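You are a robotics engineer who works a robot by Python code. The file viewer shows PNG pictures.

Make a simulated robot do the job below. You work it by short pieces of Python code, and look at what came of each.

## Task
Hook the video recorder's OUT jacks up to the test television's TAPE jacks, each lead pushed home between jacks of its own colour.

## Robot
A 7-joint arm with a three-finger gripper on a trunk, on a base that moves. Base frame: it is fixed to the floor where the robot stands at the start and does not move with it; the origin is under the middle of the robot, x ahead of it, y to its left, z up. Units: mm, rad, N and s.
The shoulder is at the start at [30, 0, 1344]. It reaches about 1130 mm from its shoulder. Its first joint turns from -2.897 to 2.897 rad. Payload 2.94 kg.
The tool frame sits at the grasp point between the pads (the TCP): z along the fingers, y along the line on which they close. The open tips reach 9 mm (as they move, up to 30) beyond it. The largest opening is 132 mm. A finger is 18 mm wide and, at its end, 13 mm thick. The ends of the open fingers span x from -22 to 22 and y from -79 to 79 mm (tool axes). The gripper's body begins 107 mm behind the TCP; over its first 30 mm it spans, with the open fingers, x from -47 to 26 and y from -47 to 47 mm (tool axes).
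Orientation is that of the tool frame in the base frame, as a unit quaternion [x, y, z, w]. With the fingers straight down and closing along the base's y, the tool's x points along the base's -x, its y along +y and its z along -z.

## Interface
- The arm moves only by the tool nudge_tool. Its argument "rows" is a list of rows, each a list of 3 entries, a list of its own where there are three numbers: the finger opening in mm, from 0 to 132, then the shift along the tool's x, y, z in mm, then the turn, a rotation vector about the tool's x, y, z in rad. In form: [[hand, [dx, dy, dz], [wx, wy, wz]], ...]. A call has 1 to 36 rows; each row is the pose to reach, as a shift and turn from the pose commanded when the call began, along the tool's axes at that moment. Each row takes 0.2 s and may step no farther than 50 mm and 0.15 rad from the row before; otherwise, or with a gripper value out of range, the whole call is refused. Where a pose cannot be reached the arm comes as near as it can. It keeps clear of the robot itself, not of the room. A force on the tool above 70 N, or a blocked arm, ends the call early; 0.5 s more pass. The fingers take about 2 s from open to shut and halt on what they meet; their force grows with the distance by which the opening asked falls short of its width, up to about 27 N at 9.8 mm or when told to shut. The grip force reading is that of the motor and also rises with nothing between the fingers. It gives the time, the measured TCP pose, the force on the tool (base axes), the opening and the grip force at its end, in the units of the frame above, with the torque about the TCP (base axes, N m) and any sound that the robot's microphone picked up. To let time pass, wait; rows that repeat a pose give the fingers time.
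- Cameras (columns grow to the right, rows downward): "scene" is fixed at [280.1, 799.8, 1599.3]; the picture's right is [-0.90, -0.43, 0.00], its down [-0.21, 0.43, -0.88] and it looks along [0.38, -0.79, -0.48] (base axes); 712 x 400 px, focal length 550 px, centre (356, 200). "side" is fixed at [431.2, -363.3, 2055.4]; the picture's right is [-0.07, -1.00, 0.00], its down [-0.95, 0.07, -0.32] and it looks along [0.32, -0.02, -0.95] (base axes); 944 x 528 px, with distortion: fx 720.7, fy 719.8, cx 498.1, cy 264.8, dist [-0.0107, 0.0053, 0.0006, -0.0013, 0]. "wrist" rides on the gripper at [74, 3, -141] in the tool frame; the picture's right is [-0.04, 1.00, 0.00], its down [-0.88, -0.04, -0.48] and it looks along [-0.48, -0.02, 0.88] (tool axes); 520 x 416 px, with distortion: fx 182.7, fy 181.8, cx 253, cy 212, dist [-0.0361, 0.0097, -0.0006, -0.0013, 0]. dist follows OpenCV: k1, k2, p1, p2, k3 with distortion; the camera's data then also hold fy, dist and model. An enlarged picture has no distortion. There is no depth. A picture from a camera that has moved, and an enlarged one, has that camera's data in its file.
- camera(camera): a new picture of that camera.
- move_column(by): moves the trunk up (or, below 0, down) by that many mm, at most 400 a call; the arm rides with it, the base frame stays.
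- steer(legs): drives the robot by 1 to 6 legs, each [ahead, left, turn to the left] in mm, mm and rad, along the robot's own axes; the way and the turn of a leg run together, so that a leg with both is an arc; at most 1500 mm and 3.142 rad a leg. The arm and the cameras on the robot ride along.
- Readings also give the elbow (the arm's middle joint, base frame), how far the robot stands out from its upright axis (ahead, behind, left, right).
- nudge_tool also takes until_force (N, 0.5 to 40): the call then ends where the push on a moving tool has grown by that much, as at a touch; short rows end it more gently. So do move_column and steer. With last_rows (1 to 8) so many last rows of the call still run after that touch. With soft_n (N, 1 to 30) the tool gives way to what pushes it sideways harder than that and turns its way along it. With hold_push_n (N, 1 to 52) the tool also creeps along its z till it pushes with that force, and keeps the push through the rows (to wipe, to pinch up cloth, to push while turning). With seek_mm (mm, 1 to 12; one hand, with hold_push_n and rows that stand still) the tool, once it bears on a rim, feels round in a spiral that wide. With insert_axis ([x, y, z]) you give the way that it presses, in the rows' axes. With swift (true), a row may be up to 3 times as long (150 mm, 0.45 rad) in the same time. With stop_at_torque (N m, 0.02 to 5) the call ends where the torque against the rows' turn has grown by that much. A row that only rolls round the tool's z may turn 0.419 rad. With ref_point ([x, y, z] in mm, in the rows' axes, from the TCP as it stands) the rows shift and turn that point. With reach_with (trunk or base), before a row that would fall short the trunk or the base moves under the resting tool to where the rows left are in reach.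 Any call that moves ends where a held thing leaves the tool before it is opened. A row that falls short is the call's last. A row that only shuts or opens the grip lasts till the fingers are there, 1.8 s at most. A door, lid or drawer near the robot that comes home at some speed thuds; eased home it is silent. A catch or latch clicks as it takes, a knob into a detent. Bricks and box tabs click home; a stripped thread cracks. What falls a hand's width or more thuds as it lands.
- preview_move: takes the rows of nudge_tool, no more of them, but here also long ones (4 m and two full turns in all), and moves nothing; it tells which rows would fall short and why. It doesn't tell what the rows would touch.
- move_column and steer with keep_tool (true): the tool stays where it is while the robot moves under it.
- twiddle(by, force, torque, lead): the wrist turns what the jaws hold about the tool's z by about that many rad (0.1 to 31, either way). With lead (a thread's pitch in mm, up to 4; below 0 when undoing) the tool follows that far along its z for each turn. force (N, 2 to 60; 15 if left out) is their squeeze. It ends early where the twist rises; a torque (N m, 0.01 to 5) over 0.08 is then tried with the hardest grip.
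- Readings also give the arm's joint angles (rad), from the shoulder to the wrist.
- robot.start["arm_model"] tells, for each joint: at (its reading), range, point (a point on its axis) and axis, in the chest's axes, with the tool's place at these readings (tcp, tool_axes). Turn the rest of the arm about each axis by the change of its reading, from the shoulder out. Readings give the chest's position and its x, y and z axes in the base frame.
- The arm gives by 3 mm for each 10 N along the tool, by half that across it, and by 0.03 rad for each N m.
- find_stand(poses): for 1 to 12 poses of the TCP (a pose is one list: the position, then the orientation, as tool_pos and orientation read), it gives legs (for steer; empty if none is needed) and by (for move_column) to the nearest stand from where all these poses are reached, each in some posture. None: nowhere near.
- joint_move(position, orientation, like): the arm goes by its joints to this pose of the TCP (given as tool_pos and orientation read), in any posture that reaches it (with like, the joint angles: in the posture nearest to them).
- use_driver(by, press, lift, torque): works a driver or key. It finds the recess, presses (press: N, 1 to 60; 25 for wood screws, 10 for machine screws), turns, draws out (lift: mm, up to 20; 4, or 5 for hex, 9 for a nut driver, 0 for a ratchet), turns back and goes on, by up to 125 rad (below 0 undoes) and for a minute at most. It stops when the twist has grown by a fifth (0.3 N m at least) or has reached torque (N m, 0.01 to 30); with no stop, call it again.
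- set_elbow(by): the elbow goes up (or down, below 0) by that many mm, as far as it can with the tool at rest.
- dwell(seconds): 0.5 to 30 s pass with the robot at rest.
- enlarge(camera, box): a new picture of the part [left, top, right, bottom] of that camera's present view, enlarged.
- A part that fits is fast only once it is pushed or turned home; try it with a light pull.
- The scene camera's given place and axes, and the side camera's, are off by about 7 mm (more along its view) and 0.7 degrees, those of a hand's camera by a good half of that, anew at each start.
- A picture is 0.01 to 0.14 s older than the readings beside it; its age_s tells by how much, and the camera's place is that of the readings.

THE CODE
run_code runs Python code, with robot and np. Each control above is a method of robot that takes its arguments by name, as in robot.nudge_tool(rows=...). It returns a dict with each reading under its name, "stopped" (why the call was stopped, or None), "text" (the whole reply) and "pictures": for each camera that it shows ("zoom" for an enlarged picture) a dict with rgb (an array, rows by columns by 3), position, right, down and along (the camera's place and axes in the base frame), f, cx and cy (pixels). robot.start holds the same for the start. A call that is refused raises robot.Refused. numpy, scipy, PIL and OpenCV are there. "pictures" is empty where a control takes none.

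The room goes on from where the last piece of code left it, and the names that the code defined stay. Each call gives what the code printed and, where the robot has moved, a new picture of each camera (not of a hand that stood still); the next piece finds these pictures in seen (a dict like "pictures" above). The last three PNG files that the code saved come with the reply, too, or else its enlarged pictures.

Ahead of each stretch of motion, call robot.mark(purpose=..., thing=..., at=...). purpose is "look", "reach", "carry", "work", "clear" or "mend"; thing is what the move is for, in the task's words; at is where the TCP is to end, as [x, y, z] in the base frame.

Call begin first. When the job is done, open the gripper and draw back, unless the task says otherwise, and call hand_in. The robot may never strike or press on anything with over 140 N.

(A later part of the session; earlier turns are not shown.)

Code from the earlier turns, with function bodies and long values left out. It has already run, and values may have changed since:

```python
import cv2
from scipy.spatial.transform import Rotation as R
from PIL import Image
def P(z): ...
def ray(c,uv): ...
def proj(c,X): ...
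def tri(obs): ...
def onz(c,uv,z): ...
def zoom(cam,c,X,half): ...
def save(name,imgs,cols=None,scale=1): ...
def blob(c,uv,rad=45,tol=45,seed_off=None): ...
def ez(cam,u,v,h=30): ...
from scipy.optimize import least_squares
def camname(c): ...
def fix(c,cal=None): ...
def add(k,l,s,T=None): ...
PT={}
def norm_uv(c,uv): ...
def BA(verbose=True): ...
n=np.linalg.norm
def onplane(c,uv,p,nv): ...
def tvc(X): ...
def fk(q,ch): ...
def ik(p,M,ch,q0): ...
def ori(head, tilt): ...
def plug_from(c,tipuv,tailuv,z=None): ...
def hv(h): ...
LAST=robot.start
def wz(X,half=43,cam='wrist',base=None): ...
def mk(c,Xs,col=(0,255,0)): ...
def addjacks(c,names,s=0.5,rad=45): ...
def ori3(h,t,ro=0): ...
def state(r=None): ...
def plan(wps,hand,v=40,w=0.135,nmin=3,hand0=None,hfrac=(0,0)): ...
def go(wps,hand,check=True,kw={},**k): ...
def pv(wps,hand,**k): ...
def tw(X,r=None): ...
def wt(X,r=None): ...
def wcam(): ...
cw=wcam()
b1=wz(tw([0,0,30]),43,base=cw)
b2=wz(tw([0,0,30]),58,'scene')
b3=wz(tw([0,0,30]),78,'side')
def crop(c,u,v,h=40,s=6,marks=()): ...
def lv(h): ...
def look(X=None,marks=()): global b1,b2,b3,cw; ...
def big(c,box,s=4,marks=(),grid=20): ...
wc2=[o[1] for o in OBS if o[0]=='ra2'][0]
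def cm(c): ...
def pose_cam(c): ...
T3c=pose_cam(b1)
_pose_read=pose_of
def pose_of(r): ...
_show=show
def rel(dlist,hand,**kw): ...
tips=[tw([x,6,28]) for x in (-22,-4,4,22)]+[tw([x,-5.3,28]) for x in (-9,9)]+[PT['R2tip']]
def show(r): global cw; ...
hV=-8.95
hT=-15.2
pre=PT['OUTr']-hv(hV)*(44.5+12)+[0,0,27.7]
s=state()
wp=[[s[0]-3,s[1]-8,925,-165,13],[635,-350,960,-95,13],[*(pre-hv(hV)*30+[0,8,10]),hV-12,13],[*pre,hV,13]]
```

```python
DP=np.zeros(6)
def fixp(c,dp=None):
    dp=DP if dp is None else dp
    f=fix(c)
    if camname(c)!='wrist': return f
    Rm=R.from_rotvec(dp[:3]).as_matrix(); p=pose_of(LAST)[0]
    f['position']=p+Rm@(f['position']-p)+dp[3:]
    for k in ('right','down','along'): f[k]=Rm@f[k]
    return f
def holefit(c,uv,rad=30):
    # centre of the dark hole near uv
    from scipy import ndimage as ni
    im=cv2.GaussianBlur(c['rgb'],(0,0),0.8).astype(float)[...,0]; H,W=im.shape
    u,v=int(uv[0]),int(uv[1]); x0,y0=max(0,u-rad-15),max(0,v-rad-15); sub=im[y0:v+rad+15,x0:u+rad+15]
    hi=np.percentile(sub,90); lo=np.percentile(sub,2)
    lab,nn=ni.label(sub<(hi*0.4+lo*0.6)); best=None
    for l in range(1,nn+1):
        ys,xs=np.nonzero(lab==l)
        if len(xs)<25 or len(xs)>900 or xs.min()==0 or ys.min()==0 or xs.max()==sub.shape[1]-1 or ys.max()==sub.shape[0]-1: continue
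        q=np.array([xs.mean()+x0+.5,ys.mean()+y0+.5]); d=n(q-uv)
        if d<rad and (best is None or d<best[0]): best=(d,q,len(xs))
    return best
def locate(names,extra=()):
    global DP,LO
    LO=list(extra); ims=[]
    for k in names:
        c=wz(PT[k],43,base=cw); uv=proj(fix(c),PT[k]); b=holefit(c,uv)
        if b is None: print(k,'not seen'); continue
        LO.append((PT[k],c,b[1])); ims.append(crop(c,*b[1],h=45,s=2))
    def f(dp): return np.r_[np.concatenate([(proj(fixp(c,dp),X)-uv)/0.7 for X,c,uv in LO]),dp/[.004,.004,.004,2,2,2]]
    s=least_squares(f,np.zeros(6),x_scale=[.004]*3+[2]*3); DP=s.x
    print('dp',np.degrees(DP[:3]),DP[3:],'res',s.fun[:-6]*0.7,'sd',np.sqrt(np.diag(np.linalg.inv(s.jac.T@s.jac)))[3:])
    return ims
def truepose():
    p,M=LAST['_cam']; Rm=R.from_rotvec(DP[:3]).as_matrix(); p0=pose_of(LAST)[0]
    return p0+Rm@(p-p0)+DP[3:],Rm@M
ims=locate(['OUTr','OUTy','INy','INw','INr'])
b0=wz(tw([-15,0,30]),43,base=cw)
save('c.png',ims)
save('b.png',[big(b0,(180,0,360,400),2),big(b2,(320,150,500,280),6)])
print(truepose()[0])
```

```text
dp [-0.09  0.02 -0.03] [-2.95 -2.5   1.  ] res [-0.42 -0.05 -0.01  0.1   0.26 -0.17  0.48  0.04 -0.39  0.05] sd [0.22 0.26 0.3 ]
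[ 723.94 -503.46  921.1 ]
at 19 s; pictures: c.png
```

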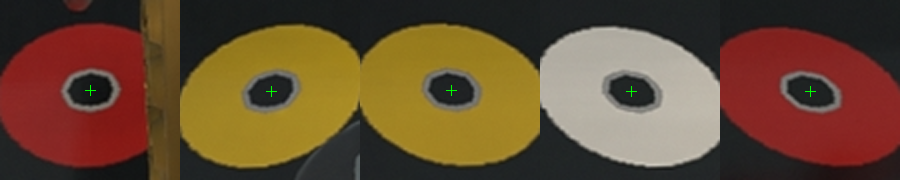

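View /workdir/runs/start0/b.png

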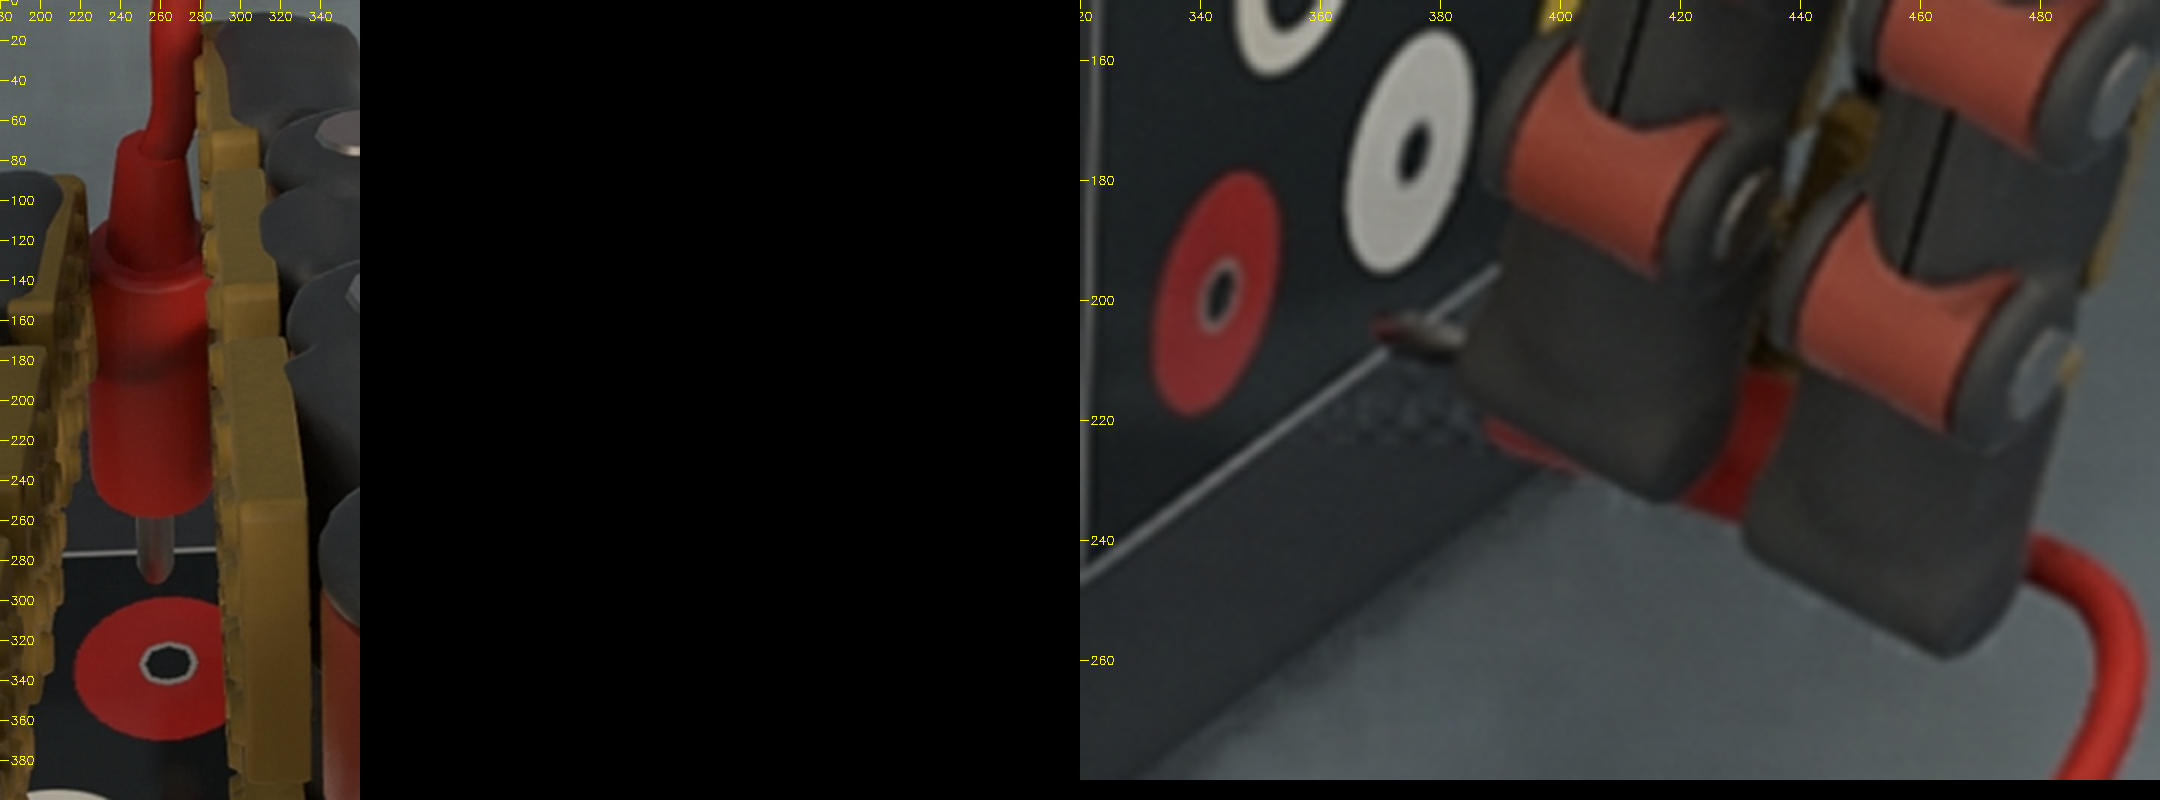

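```python
def jc(X,k,hh): d=X-PT[k]; return np.array([d@hv(hh),d@lv(hh),d[2]])
def along_ray(c,uv,X,L,near):
    o,d=ray(c,uv); b=(X-o)@d; disc=L*L-(n(X-o)**2-b*b); sols=[o+d*(b+s*np.sqrt(max(disc,0))) for s in (-1,1)]
    return min(sols,key=lambda q:n(q-near))
def plugpose(k,hh,wtip,wtail,stip,sj=None):
    f2=fix(b2); off=np.zeros(2) if sj is None else proj(f2,PT[sj[0]])-np.array(sj[1])
    X,e=tri([(fixp(b0),wtip),(f2,np.array(stip)+off)])
    Tl=along_ray(fixp(b0),wtail,X,48.9,X-hv(hh)*49); a=(X-Tl)/48.9; tip=X+a*1.6
    p,M=truepose()
    print('off',off,'err',e,'tip rel jack (fwd,left,up)',jc(tip,k,hh),'head %.2f pitch %.2f'%(np.degrees(np.arctan2(a[1],a[0]))-hh,np.degrees(np.arcsin(a[2]))),'tip in tool',M.T@(tip-p))
    return tip,a
tip,a=plugpose('OUTr',hV,(257.5,284),(255.5,72),(371.5,205.5),('OUTr',(343,199)))
# the same length measured on the lying plug
print(n(onz(fix(wc2),(259,254.5),855.3)-onz(fix(wc2),(245.5,64),855.3)))
```

```text
off [-0.33 -0.15] err [0.14 0.14] tip rel jack (fwd,left,up) [-13.4   -0.58   0.8 ] head -2.92 pitch 1.58 tip in tool [-38.3   -1.14  38.9 ]
48.222256773459144
at 19 s; pictures: none, as the robot has not moved
```

```python
def tipmove(tip,dtip,dh=0,dt=0,hand=0,**k):
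    # shift the pin's tip by dtip and turn the hand about it
    s=state(); p,M=truepose(); loc=M.T@(tip-p); M0=ori3(*s[3:]); M1=ori3(s[3]+dh,s[4]+dt,s[5])
    return go([[*(s[:3]+M0@loc+np.array(dtip)-M1@loc),s[3]+dh,s[4]+dt,s[5]]],hand,**k)
r=tipmove(tip,PT['OUTr']-hv(hV)*2.5-tip,dh=2.5,dt=-0.5,v=5)
def look2(k,names):
    global b0,b2
    locate(names); b0=wz(tw([-15,0,30]),43,base=cw); b2=wz(PT[k],58,'scene')
    u,v=proj(fix(b2),PT[k]).astype(int)
    save('b.png',[big(b0,(180,0,360,400),2),big(b2,(u-40,v-60,u+140,v+70),6)])
look2('OUTr',['OUTy','INy','INw','INr'])
```

```text
cam-read [-0.97 -0.1   1.7 ]
stop None | pos [ 738.22 -506.95  918.25] head -6.75 tilt 12.61 roll -0.08 F [0.6, 0.2, -0.1] M [0.04, -0.01, -0.04] w 10.7 g 26.9 q [0.723, 1.002, 0.086, 1.576, 0.408, 0.318, -0.986] t 20.8
    joints allow a turn about the tool's z of: [4.014, -2.094]
dp [-0.07  0.02 -0.14] [-3.21 -1.67  0.39] res [-0.24 -0.02  0.27 -0.12  0.28 -0.03 -0.37  0.12] sd [0.22 0.26 0.27]
at 21 s; pictures: scene, wrist, side
```

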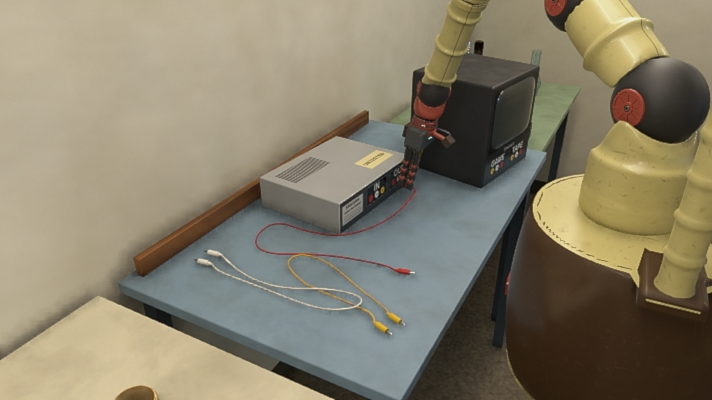

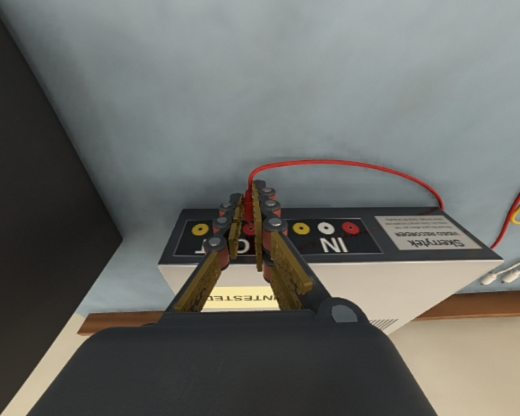

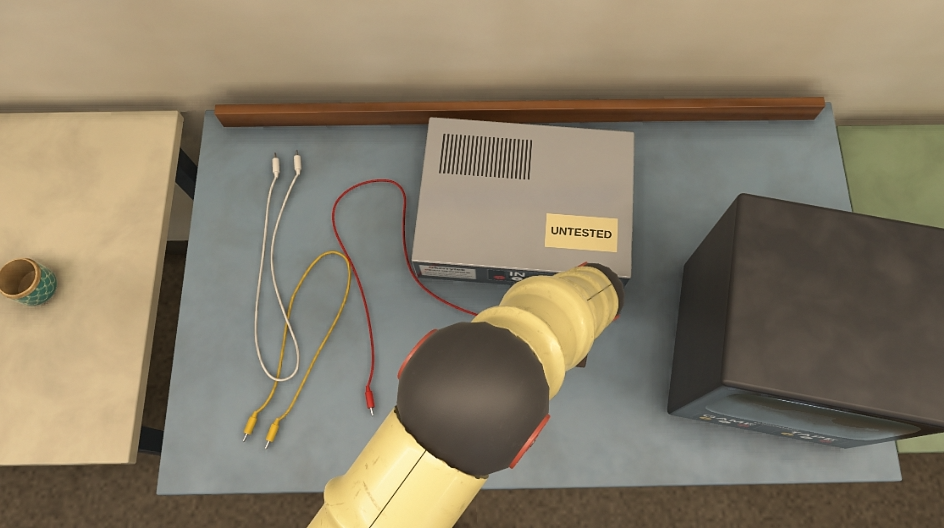

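View /workdir/runs/start0/b.png

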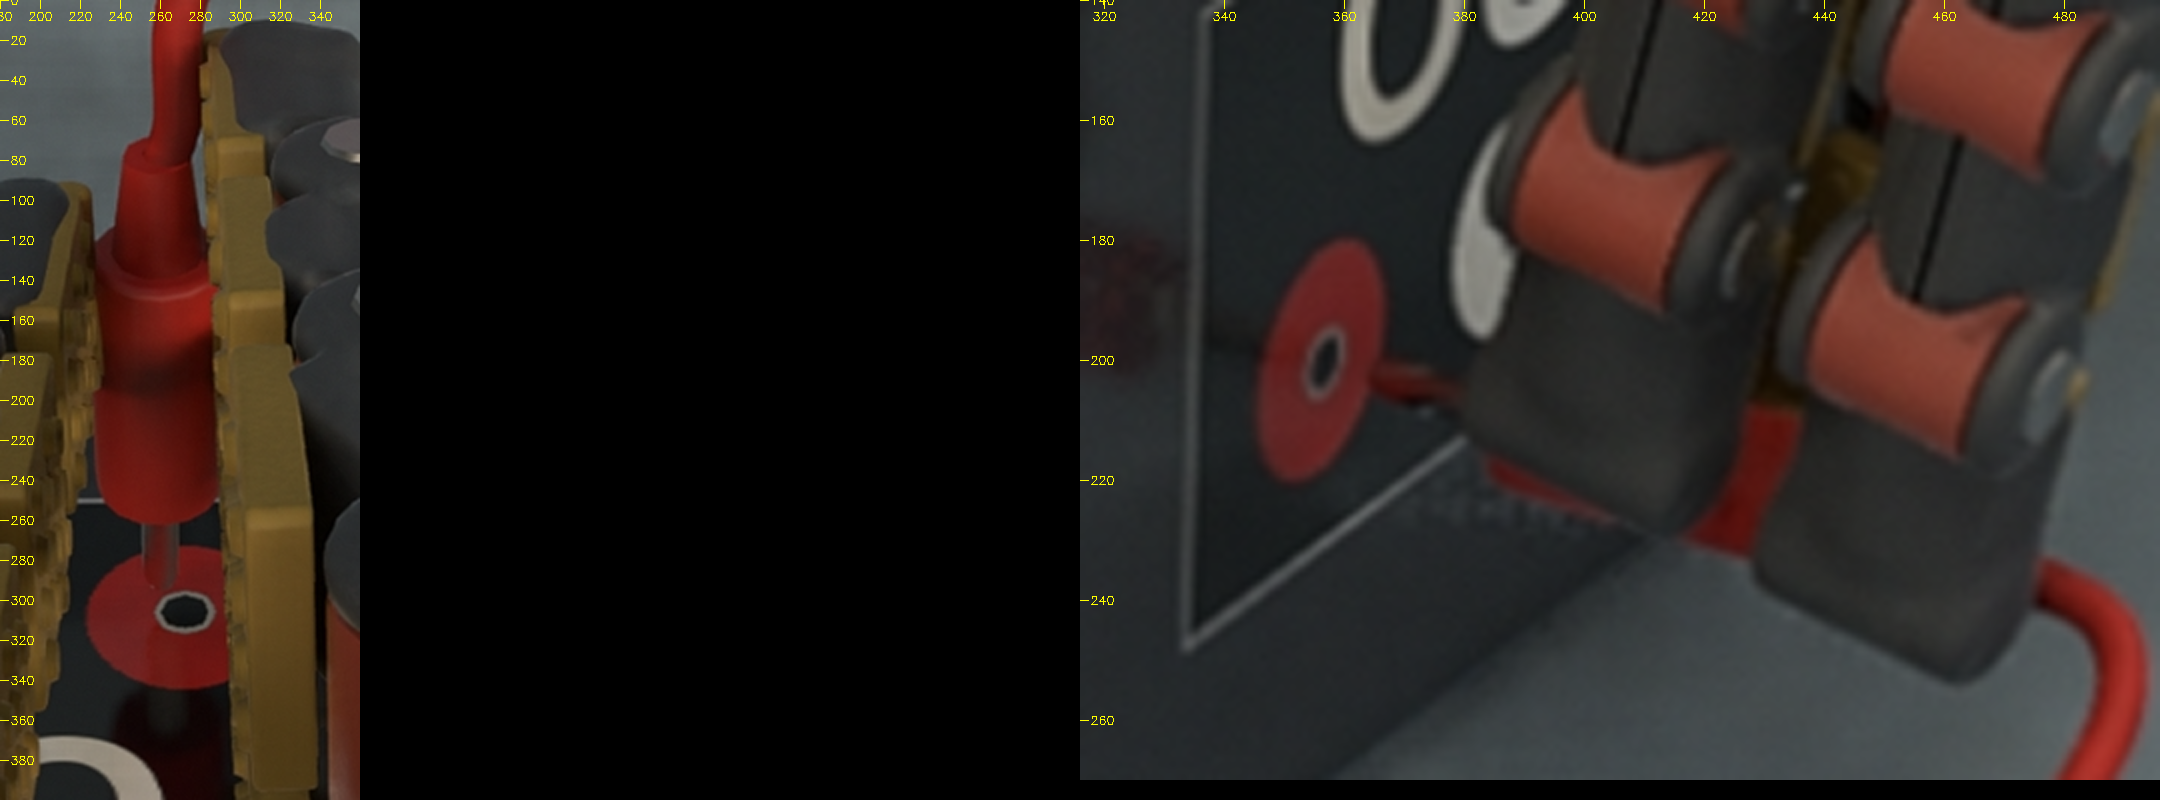

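```python
TIP=np.array([-38.3,-1.14,38.9]); p,M=truepose(); print(p,jc(p+M@TIP,'OUTr',hV))
def look2(k,names):
    global b0,b2
    locate(names); b0=wz(tw([-15,0,30]),43,base=cw); b2=wz(PT[k],58,'scene')
    u,v=proj(fix(b2),PT[k]).astype(int)
    o=np.concatenate([big(b0,(140,0,380,400),2),big(b2,(u-50,v-80,u+150,v+80),5)],1)
    Image.fromarray(o).save('b.png')
    p,M=truepose(); print('true TCP',p,'tip (if unmoved) rel jack',jc(p+M@TIP,k,hV if k[0]=='O' else hT))
```

```text
[ 734.53 -508.67  919.49] [-2.41 -2.28 -1.28]
at 21 s; pictures: none, as the robot has not moved
```

```python
tip,a=plugpose('OUTr',hV,(260,287),(258,76),(366.5,203),('OUTr',(357,200.5)))
def jv(d,hh): return hv(hh)*d[0]+lv(hh)*d[1]+np.array([0,0,d[2]])
d=jv([1.0,2.2,1.1],hV)
r=rel([d/2,d],0)
look2('OUTr',['OUTy','INy','INw','INr'])
```

```text
off [-0.83 -0.45] err [0.08 0.08] tip rel jack (fwd,left,up) [-2.28 -2.36 -1.24] head -0.64 pitch 1.14 tip in tool [-38.43  -1.23  38.9 ]
cam-read [-3.15 -0.34  0.4 ]
stop None | pos [ 738.63 -504.27  919.2 ] head -6.82 tilt 12.47 roll -0.07 F [0.4, 0.2, 0.1] M [-0.02, 0.01, -0.02] w 10.7 g 27.1 q [0.719, 0.997, 0.086, 1.58, 0.408, 0.316, -0.983] t 21.6
    joints allow a turn about the tool's z of: [4.014, -2.094]
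dp [-0.11  0.01 -0.05] [-1.26 -2.19  1.47] res [-0.16 -0.    0.08  0.02  0.3   0.15 -0.28 -0.17] sd [0.22 0.26 0.26]
true TCP [ 735.8  -506.62  920.86] tip (if unmoved) rel jack [-1.54 -0.1  -0.02]
at 22 s; pictures: scene, wrist, side, b.png
```

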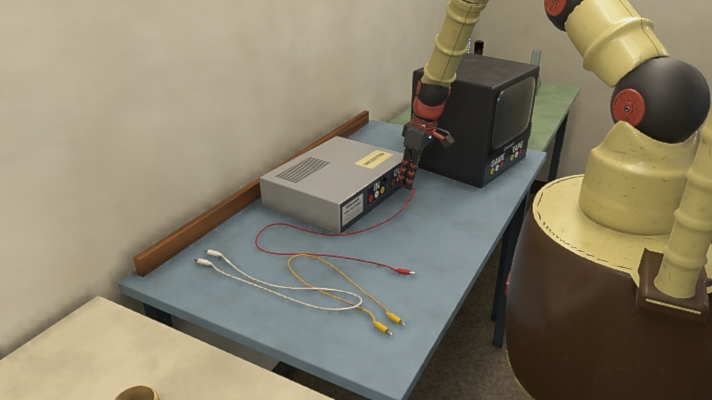

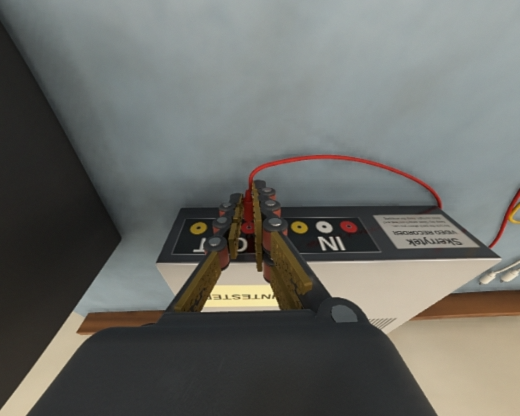

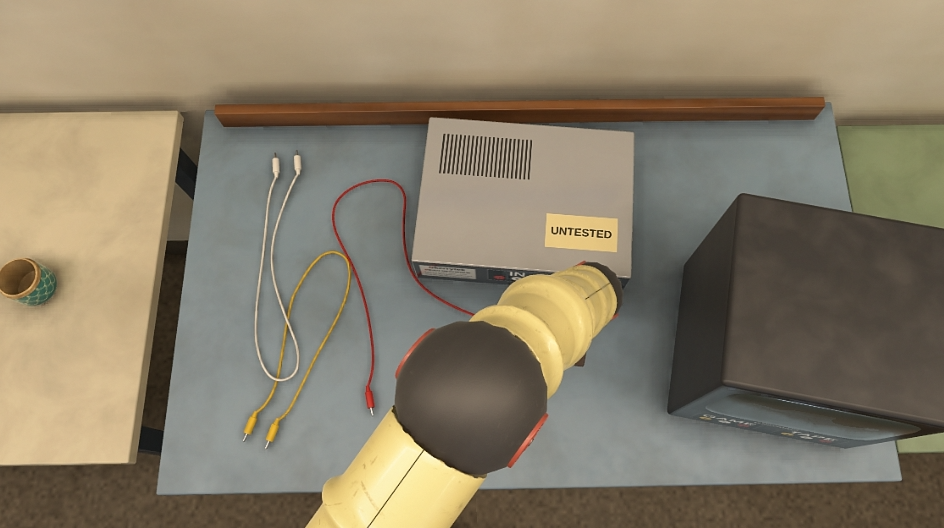

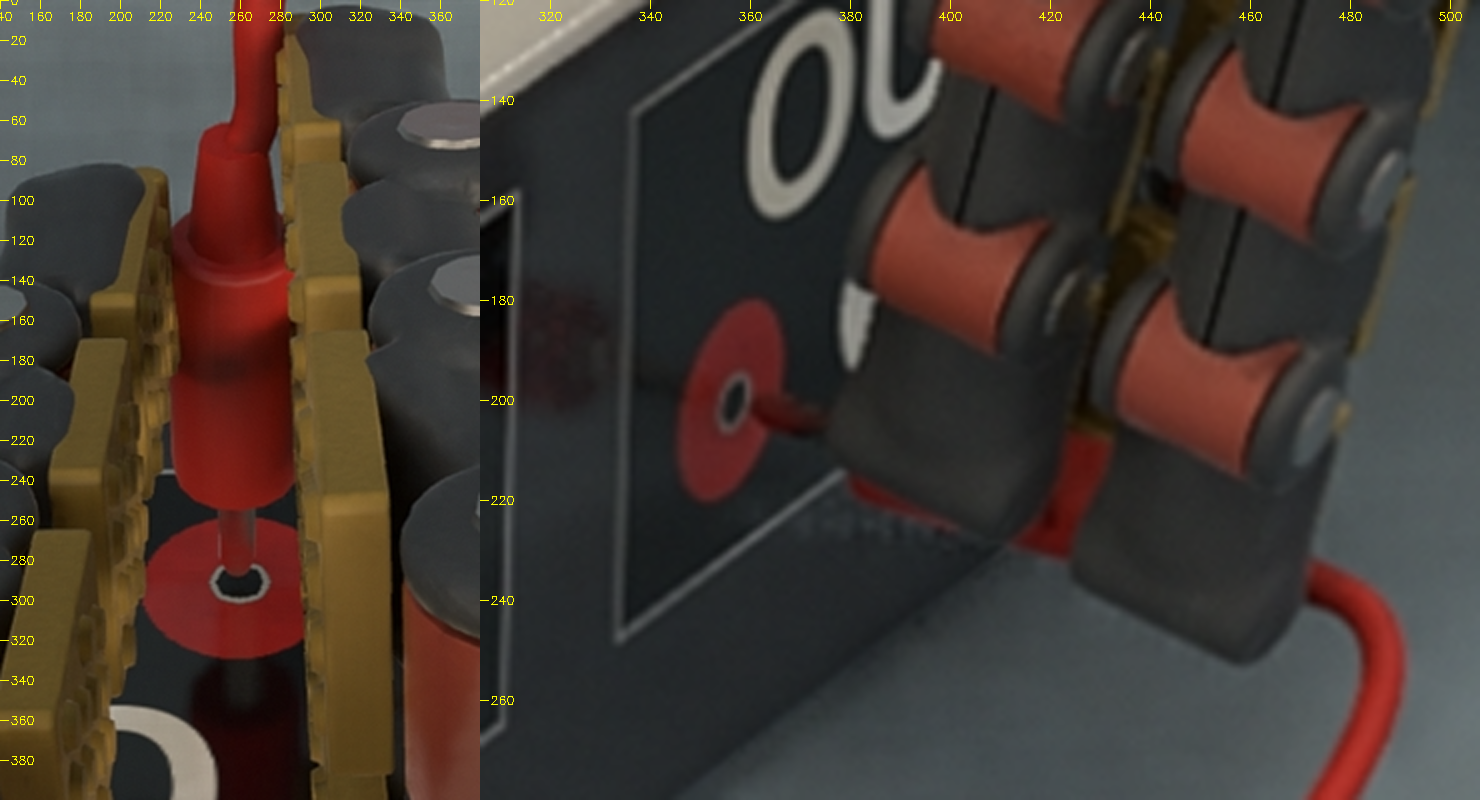

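```python
robot.mark(purpose='work',thing='red lead, push home in the recorder OUT red jack',at=[float(x) for x in state()[:3]+hv(hV)*16])
r=rel([hv(hV)*x for x in (1.5,3,5,7,9,11,12.5,14,15,16,17,18)],0,until_force=18)
look2('OUTr',['OUTy','INy','INw','INr'])
```

```text
cam-read [ 0.28 -1.65  1.84]
stop None | pos [ 750.34 -507.22  921.92] head -6.81 tilt 12.13 roll -0.10 F [-13.4, 0.1, 7.3] M [-0.04, 0.24, -0.1] w 0.6 g 27.4 q [0.705, 1.023, 0.068, 1.541, 0.342, 0.349, -0.902] t 24.3
    joints allow a turn about the tool's z of: [3.84, -2.094]
dp [-0.12  0.04 -0.05] [-2.9  -0.1  -0.09] res [-0.19 -0.06  0.19  0.16  0.38 -0.01 -0.41 -0.15] sd [0.21 0.24 0.24]
true TCP [ 747.58 -508.14  922.75] tip (if unmoved) rel jack [10.15  0.19  1.59]
at 25 s; pictures: scene, wrist, side, b.png
```

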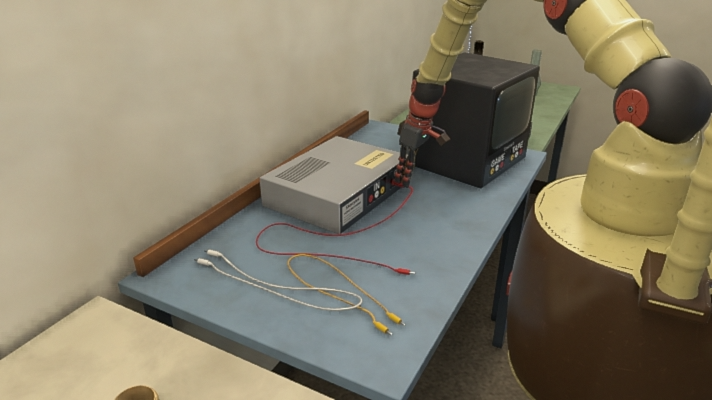

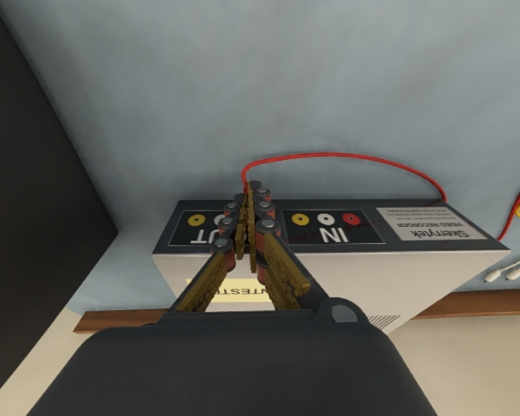

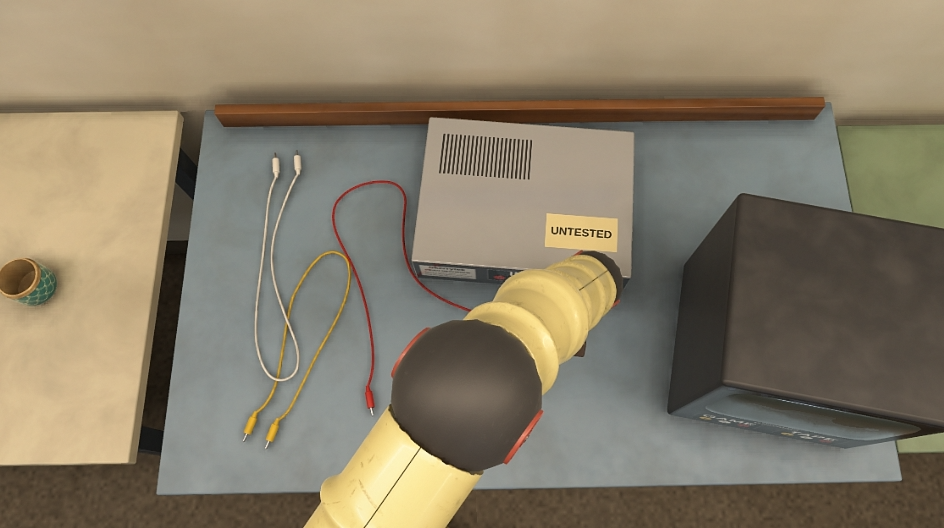

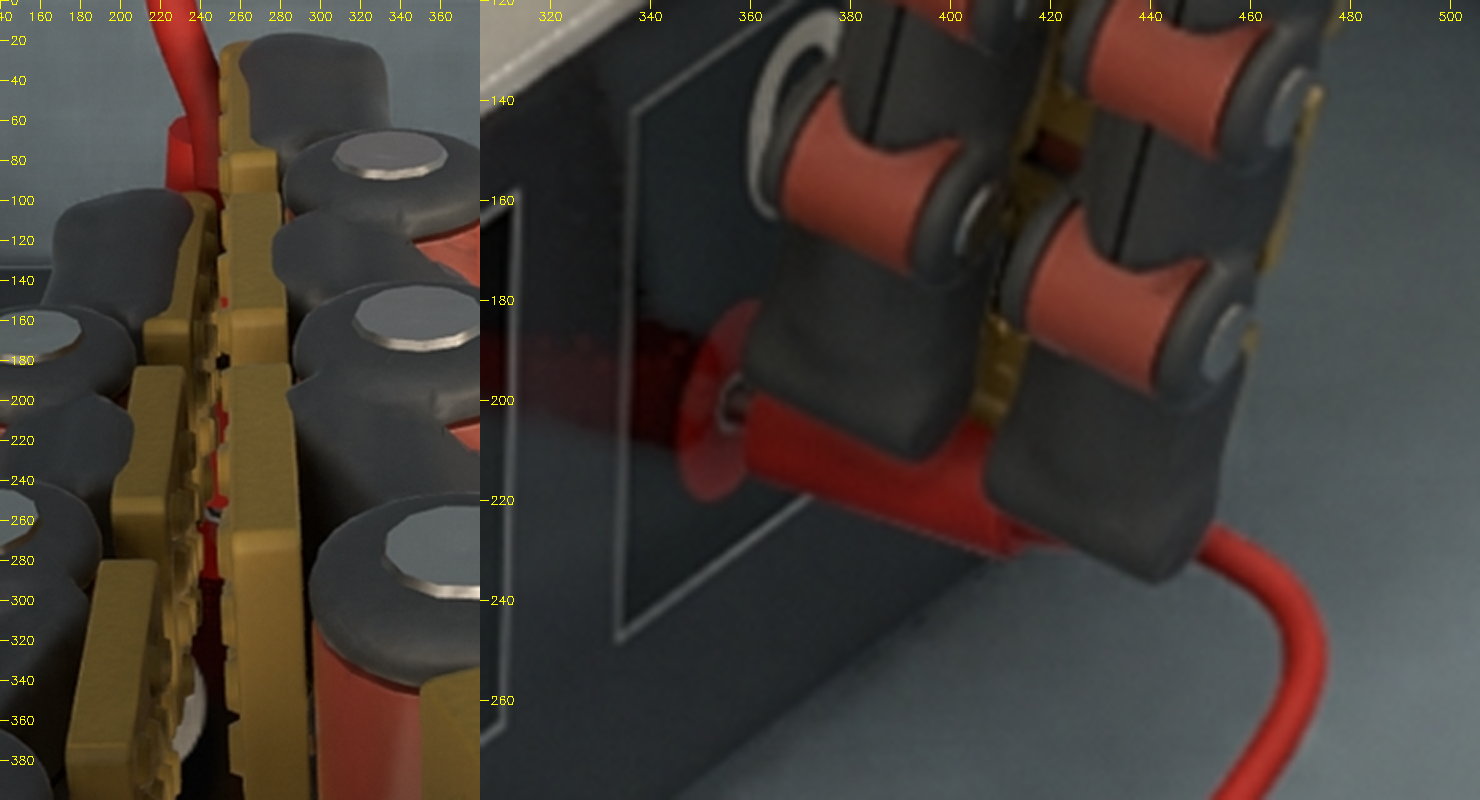

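```python
robot.mark(purpose='mend',thing='red lead, grip the plug deeper',at=[float(x) for x in state()[:3]+[0,0,-11]])
r=rel([jv([-4,0,1.5],hV),jv([-6,0,2.0],hV),jv([-6,0,2.0],hV)],[0,19,19])
look2('OUTr',['OUTy','INy','INw','INr'])
```

```text
cam-read [-0.17 -1.25  1.36]
stop None | pos [ 750.12 -506.93  922.18] head -6.88 tilt 12.69 roll -0.23 F [0.3, -0.4, -0.2] M [-0.02, 0.03, -0.02] w 18.9 g 0.0 q [0.709, 1.009, 0.077, 1.555, 0.379, 0.33, -0.944] t 26.1
    joints allow a turn about the tool's z of: [3.84, -2.094]
dp [-0.16  0.04 -0.02] [-2.46 -0.45  0.54] res [-0.2   0.    0.26  0.09  0.3   0.   -0.38 -0.13] sd [0.21 0.24 0.23]
true TCP [ 747.58 -508.    923.4 ] tip (if unmoved) rel jack [10.4   0.3   2.66]
at 26 s; pictures: scene, wrist, side, b.png
```

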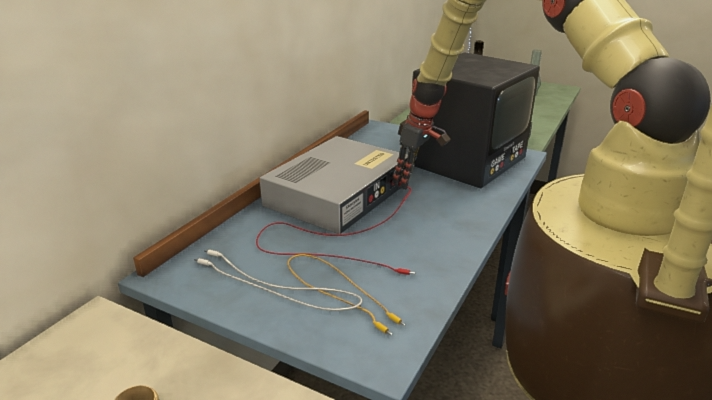

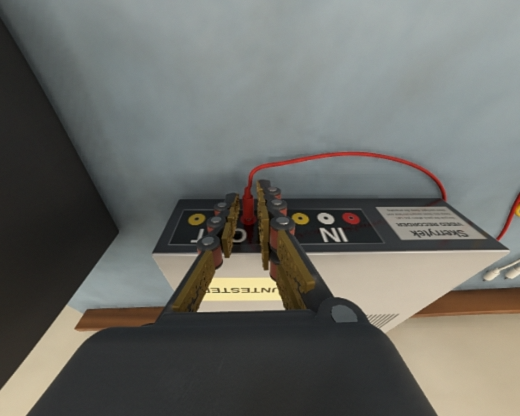

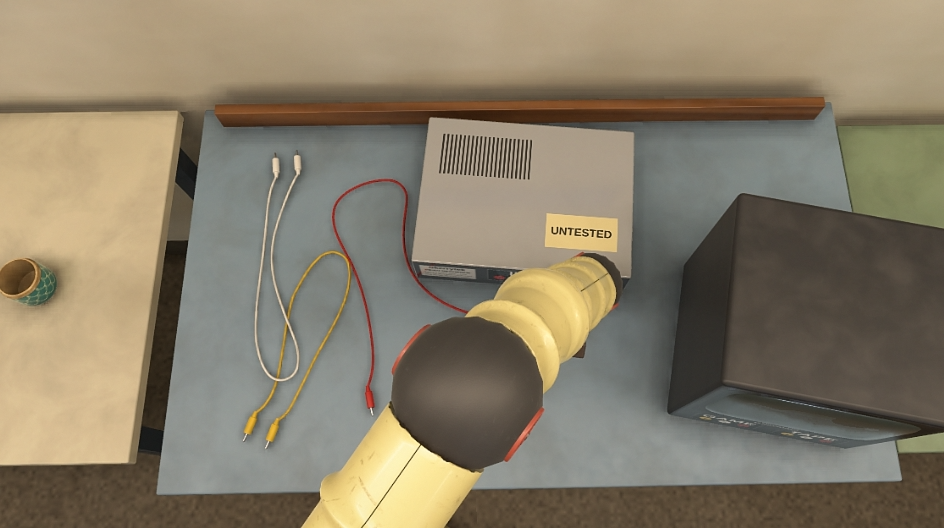

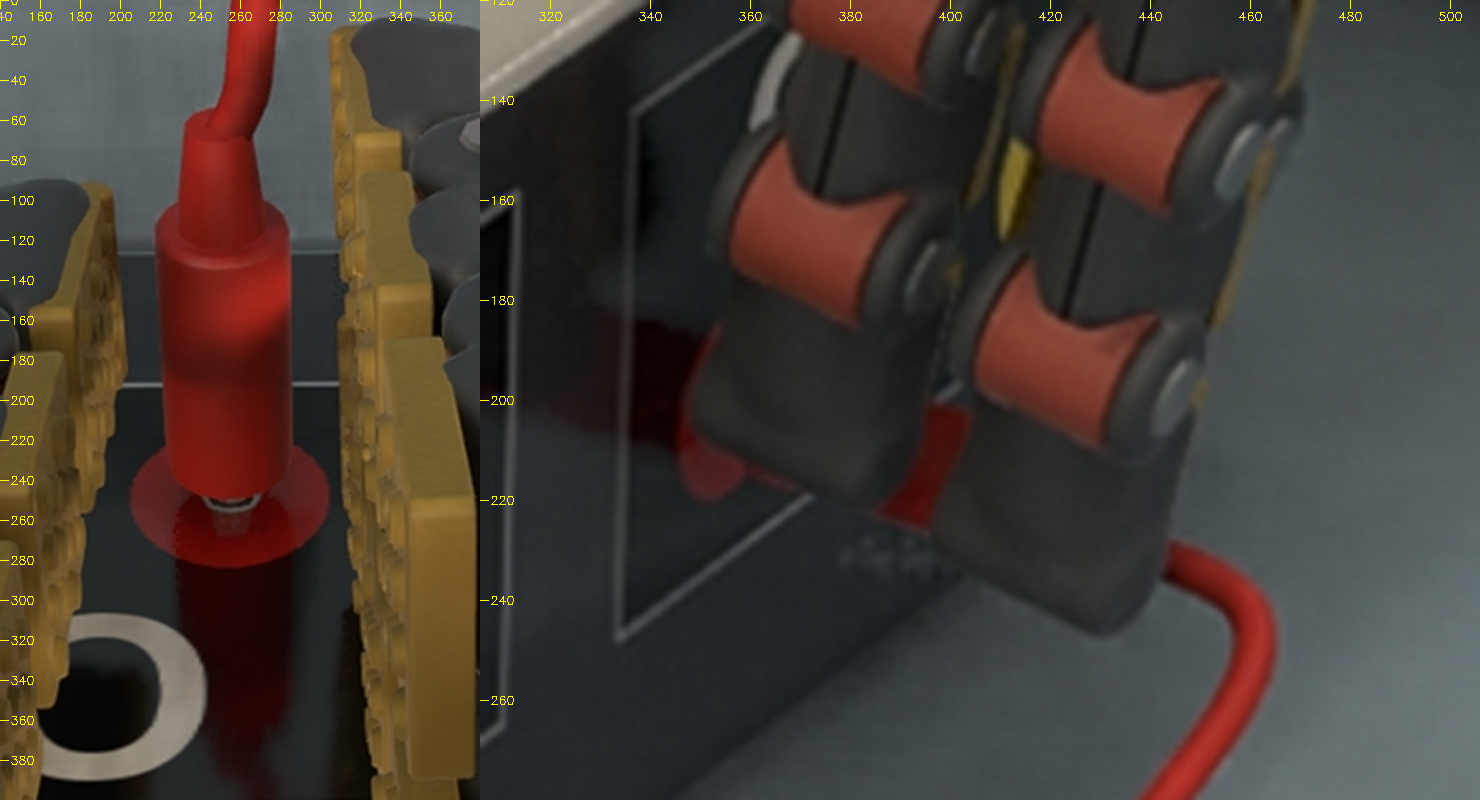

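```python
def gap(k,vfront=None,vrear=None,u=253):
    hh=hV if k[0]=='O' else hT
    for nm,v in (('front',vfront),('rear',vrear)):
        if v is not None: print(nm,jc(onz(fixp(b0),(u,v),PT[k][2]+5.9),k,hh))
gap('OUTr',249,134)
s=state(); p,M=truepose()
tgt=PT['OUTr']+jv([-35.8,0,18],hV)
r=go([[*(s[:3]+tgt-p),hV,13,s[5]]],19,v=8)
r=rel([[0,0,0]]*2,0)
look2('OUTr',['OUTy','INy','INw','INr'])
```

```text
front [-4.78 -0.19  5.9 ]
rear [-31.38   0.35   5.9 ]
cam-read [ 1.77 -0.36  1.37]
stop None | pos [ 749.98 -506.48  906.78] head -8.69 tilt 13.06 roll -0.25 F [0.3, 1.6, -1.1] M [0.01, -0.01, 0.0] w 18.9 g 0.1 q [0.707, 1.026, 0.091, 1.546, 0.407, 0.302, -0.937] t 27.4
    joints allow a turn about the tool's z of: [3.84, -2.094]
cam-read [ 0.42 -0.66  1.63]
stop None | pos [ 749.51 -506.83  906.71] head -8.57 tilt 12.91 roll -0.13 F [1.7, 0.9, 0.1] M [0.04, 0.01, 0.09] w 11.5 g 27.0 q [0.709, 1.03, 0.089, 1.543, 0.401, 0.305, -0.935] t 28.8
    mean force: [0.26, 0.56, -0.13]
    joints allow a turn about the tool's z of: [3.84, -2.094]
dp [-0.1   0.02 -0.06] [-2.71 -0.66  0.89] res [-0.18 -0.04  0.16  0.03  0.29  0.16 -0.3  -0.18] sd [0.17 0.21 0.22]
true TCP [ 747.01 -507.82  908.42] tip (if unmoved) rel jack [  9.92  -1.02 -12.15]
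at 29 s; pictures: scene, wrist, side, b.png
```

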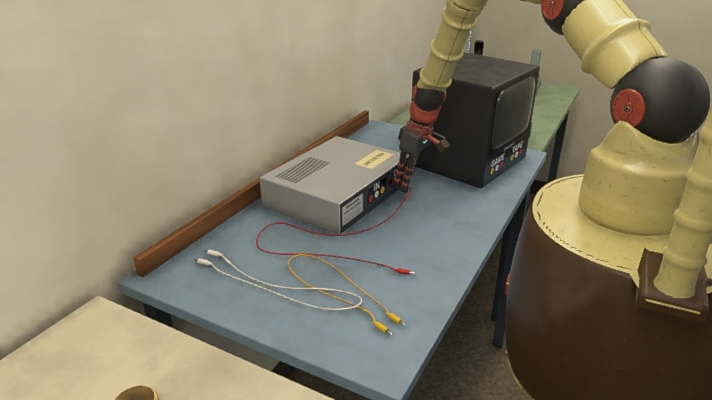

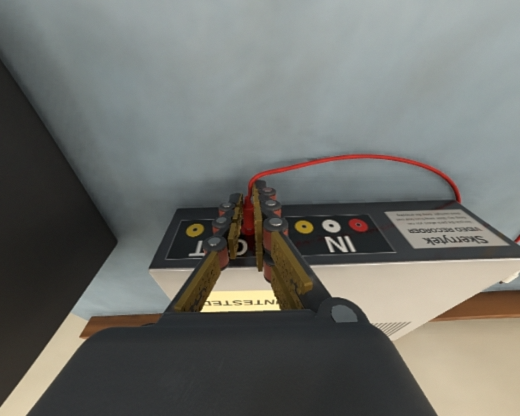

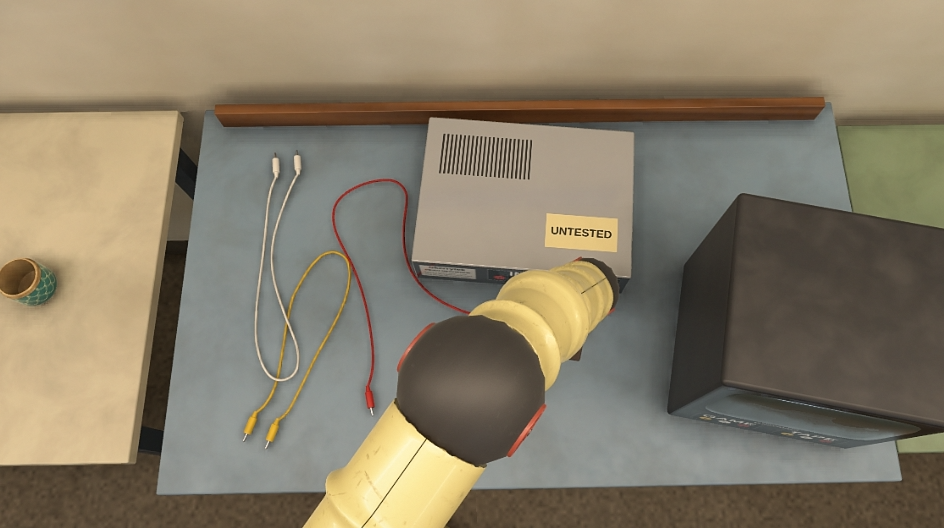

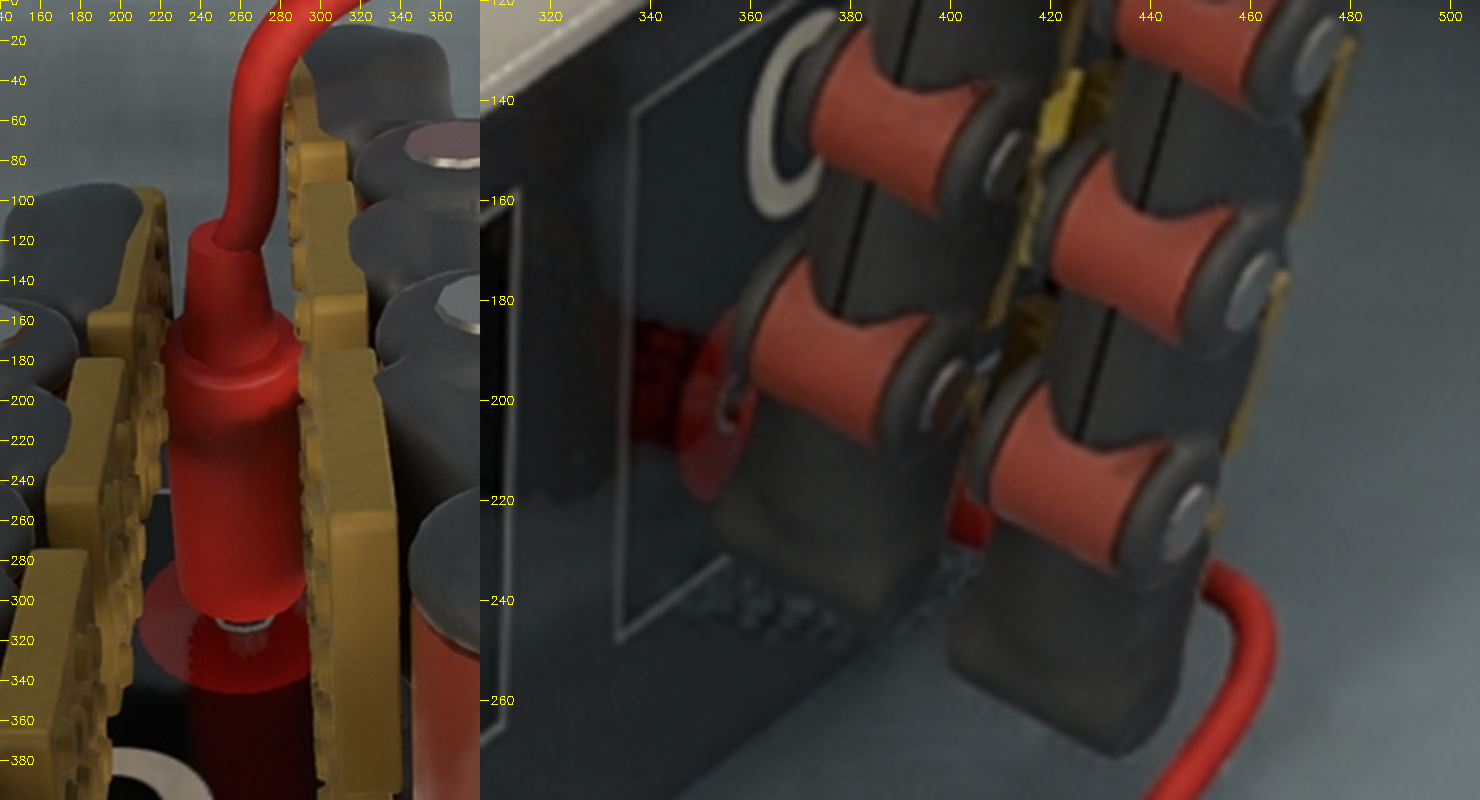

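```python
gap('OUTr',311,194,260)
robot.mark(purpose='work',thing='red lead, push home in the recorder OUT red jack',at=[float(x) for x in state()[:3]+hv(hV)*5])
r=rel([hv(hV)*x for x in (2,4,6,8,10,11.5,13,14)],0,until_force=24)
look2('OUTr',['OUTy','INy','INw','INr'])
```

```text
front [-4.59  0.01  5.9 ]
rear [-31.45   1.34   5.9 ]
cam-read [-0.83 -1.28  0.18]
stop None | pos [ 754.29 -506.94  907.59] head -8.74 tilt 12.30 roll 0.14 F [-18.4, 2.1, 3.6] M [0.02, 0.23, 0.0] w 11.5 g 26.8 q [0.698, 1.052, 0.073, 1.513, 0.342, 0.337, -0.864] t 30.6
    joints allow a turn about the tool's z of: [3.84, -2.094]
    heard: snap
dp [-0.19  0.03 -0.05] [-2.27 -0.62  0.83] res [-0.21  0.04  0.25 -0.07  0.37  0.12 -0.44 -0.11] sd [0.17 0.2  0.2 ]
true TCP [ 751.6  -508.2   908.51] tip (if unmoved) rel jack [ 14.18  -0.66 -12.56]
at 31 s; pictures: scene, wrist, side, b.png
```

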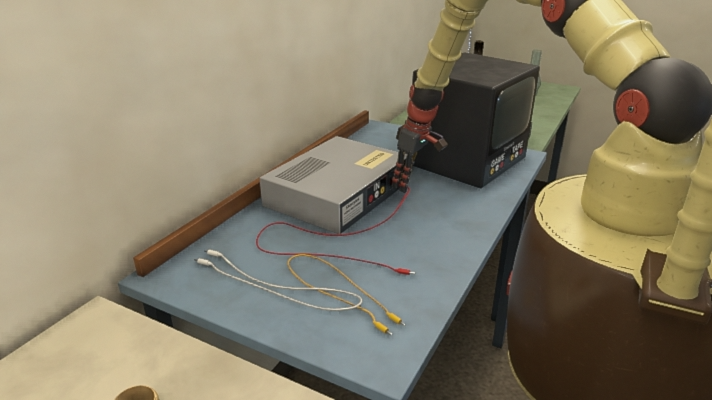

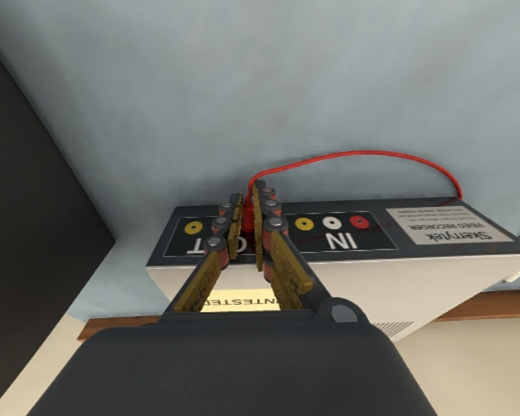

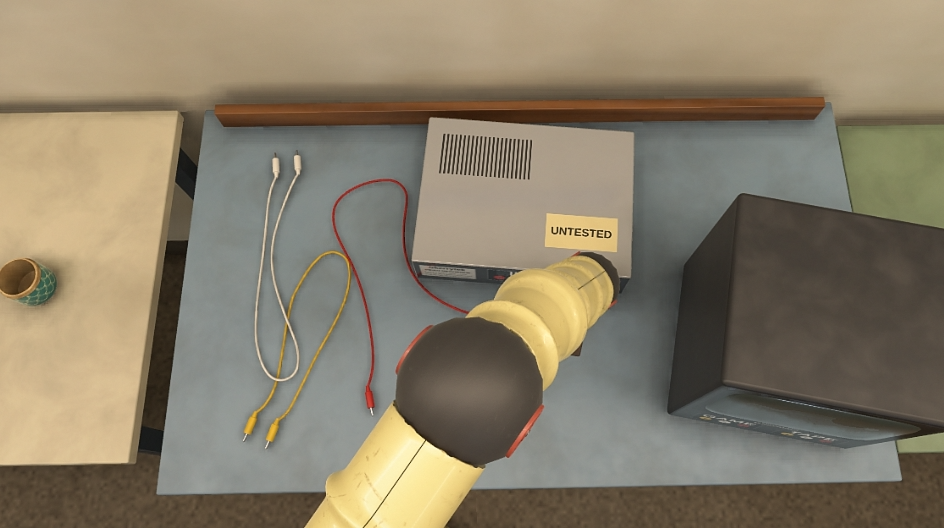

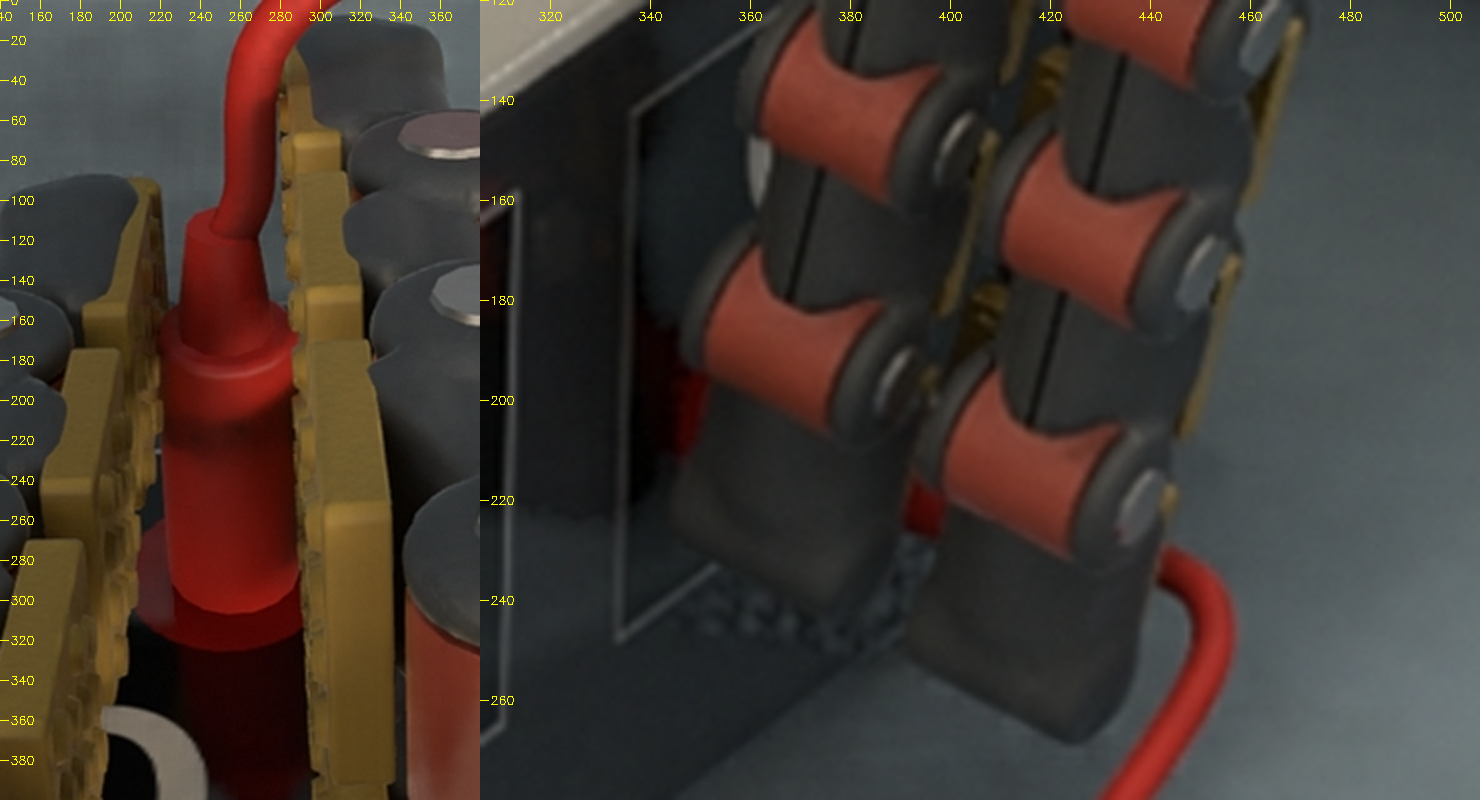

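```python
gap('OUTr',306,188,257)
robot.mark(purpose='work',thing='red lead, light pull to check',at=[float(x) for x in state()[:3]])
r=rel([-hv(hV)*x for x in (4,8,10,10.8,10.8)],0)
look2('OUTr',['OUTy','INy','INw','INr'])
```

```text
front [-0.49  0.27  5.9 ]
rear [-27.24   1.65   5.9 ]
cam-read [-1.15 -1.3   0.74]
stop None | pos [ 753.93 -506.85  907.67] head -8.70 tilt 12.86 roll -0.30 F [2.9, -2.4, 0.2] M [-0.01, 0.11, -0.04] w 11.5 g 27.1 q [0.703, 1.031, 0.087, 1.536, 0.384, 0.309, -0.911] t 31.7
    joints allow a turn about the tool's z of: [3.84, -2.094]
dp [-0.07  0.02 -0.05] [-2.01 -0.63  0.14] res [-0.12 -0.03  0.01 -0.04  0.37  0.17 -0.29 -0.13] sd [0.17 0.2  0.2 ]
true TCP [ 751.34 -508.13  908.18] tip (if unmoved) rel jack [ 14.24  -0.79 -12.39]
at 32 s; pictures: scene, wrist, side, b.png
```

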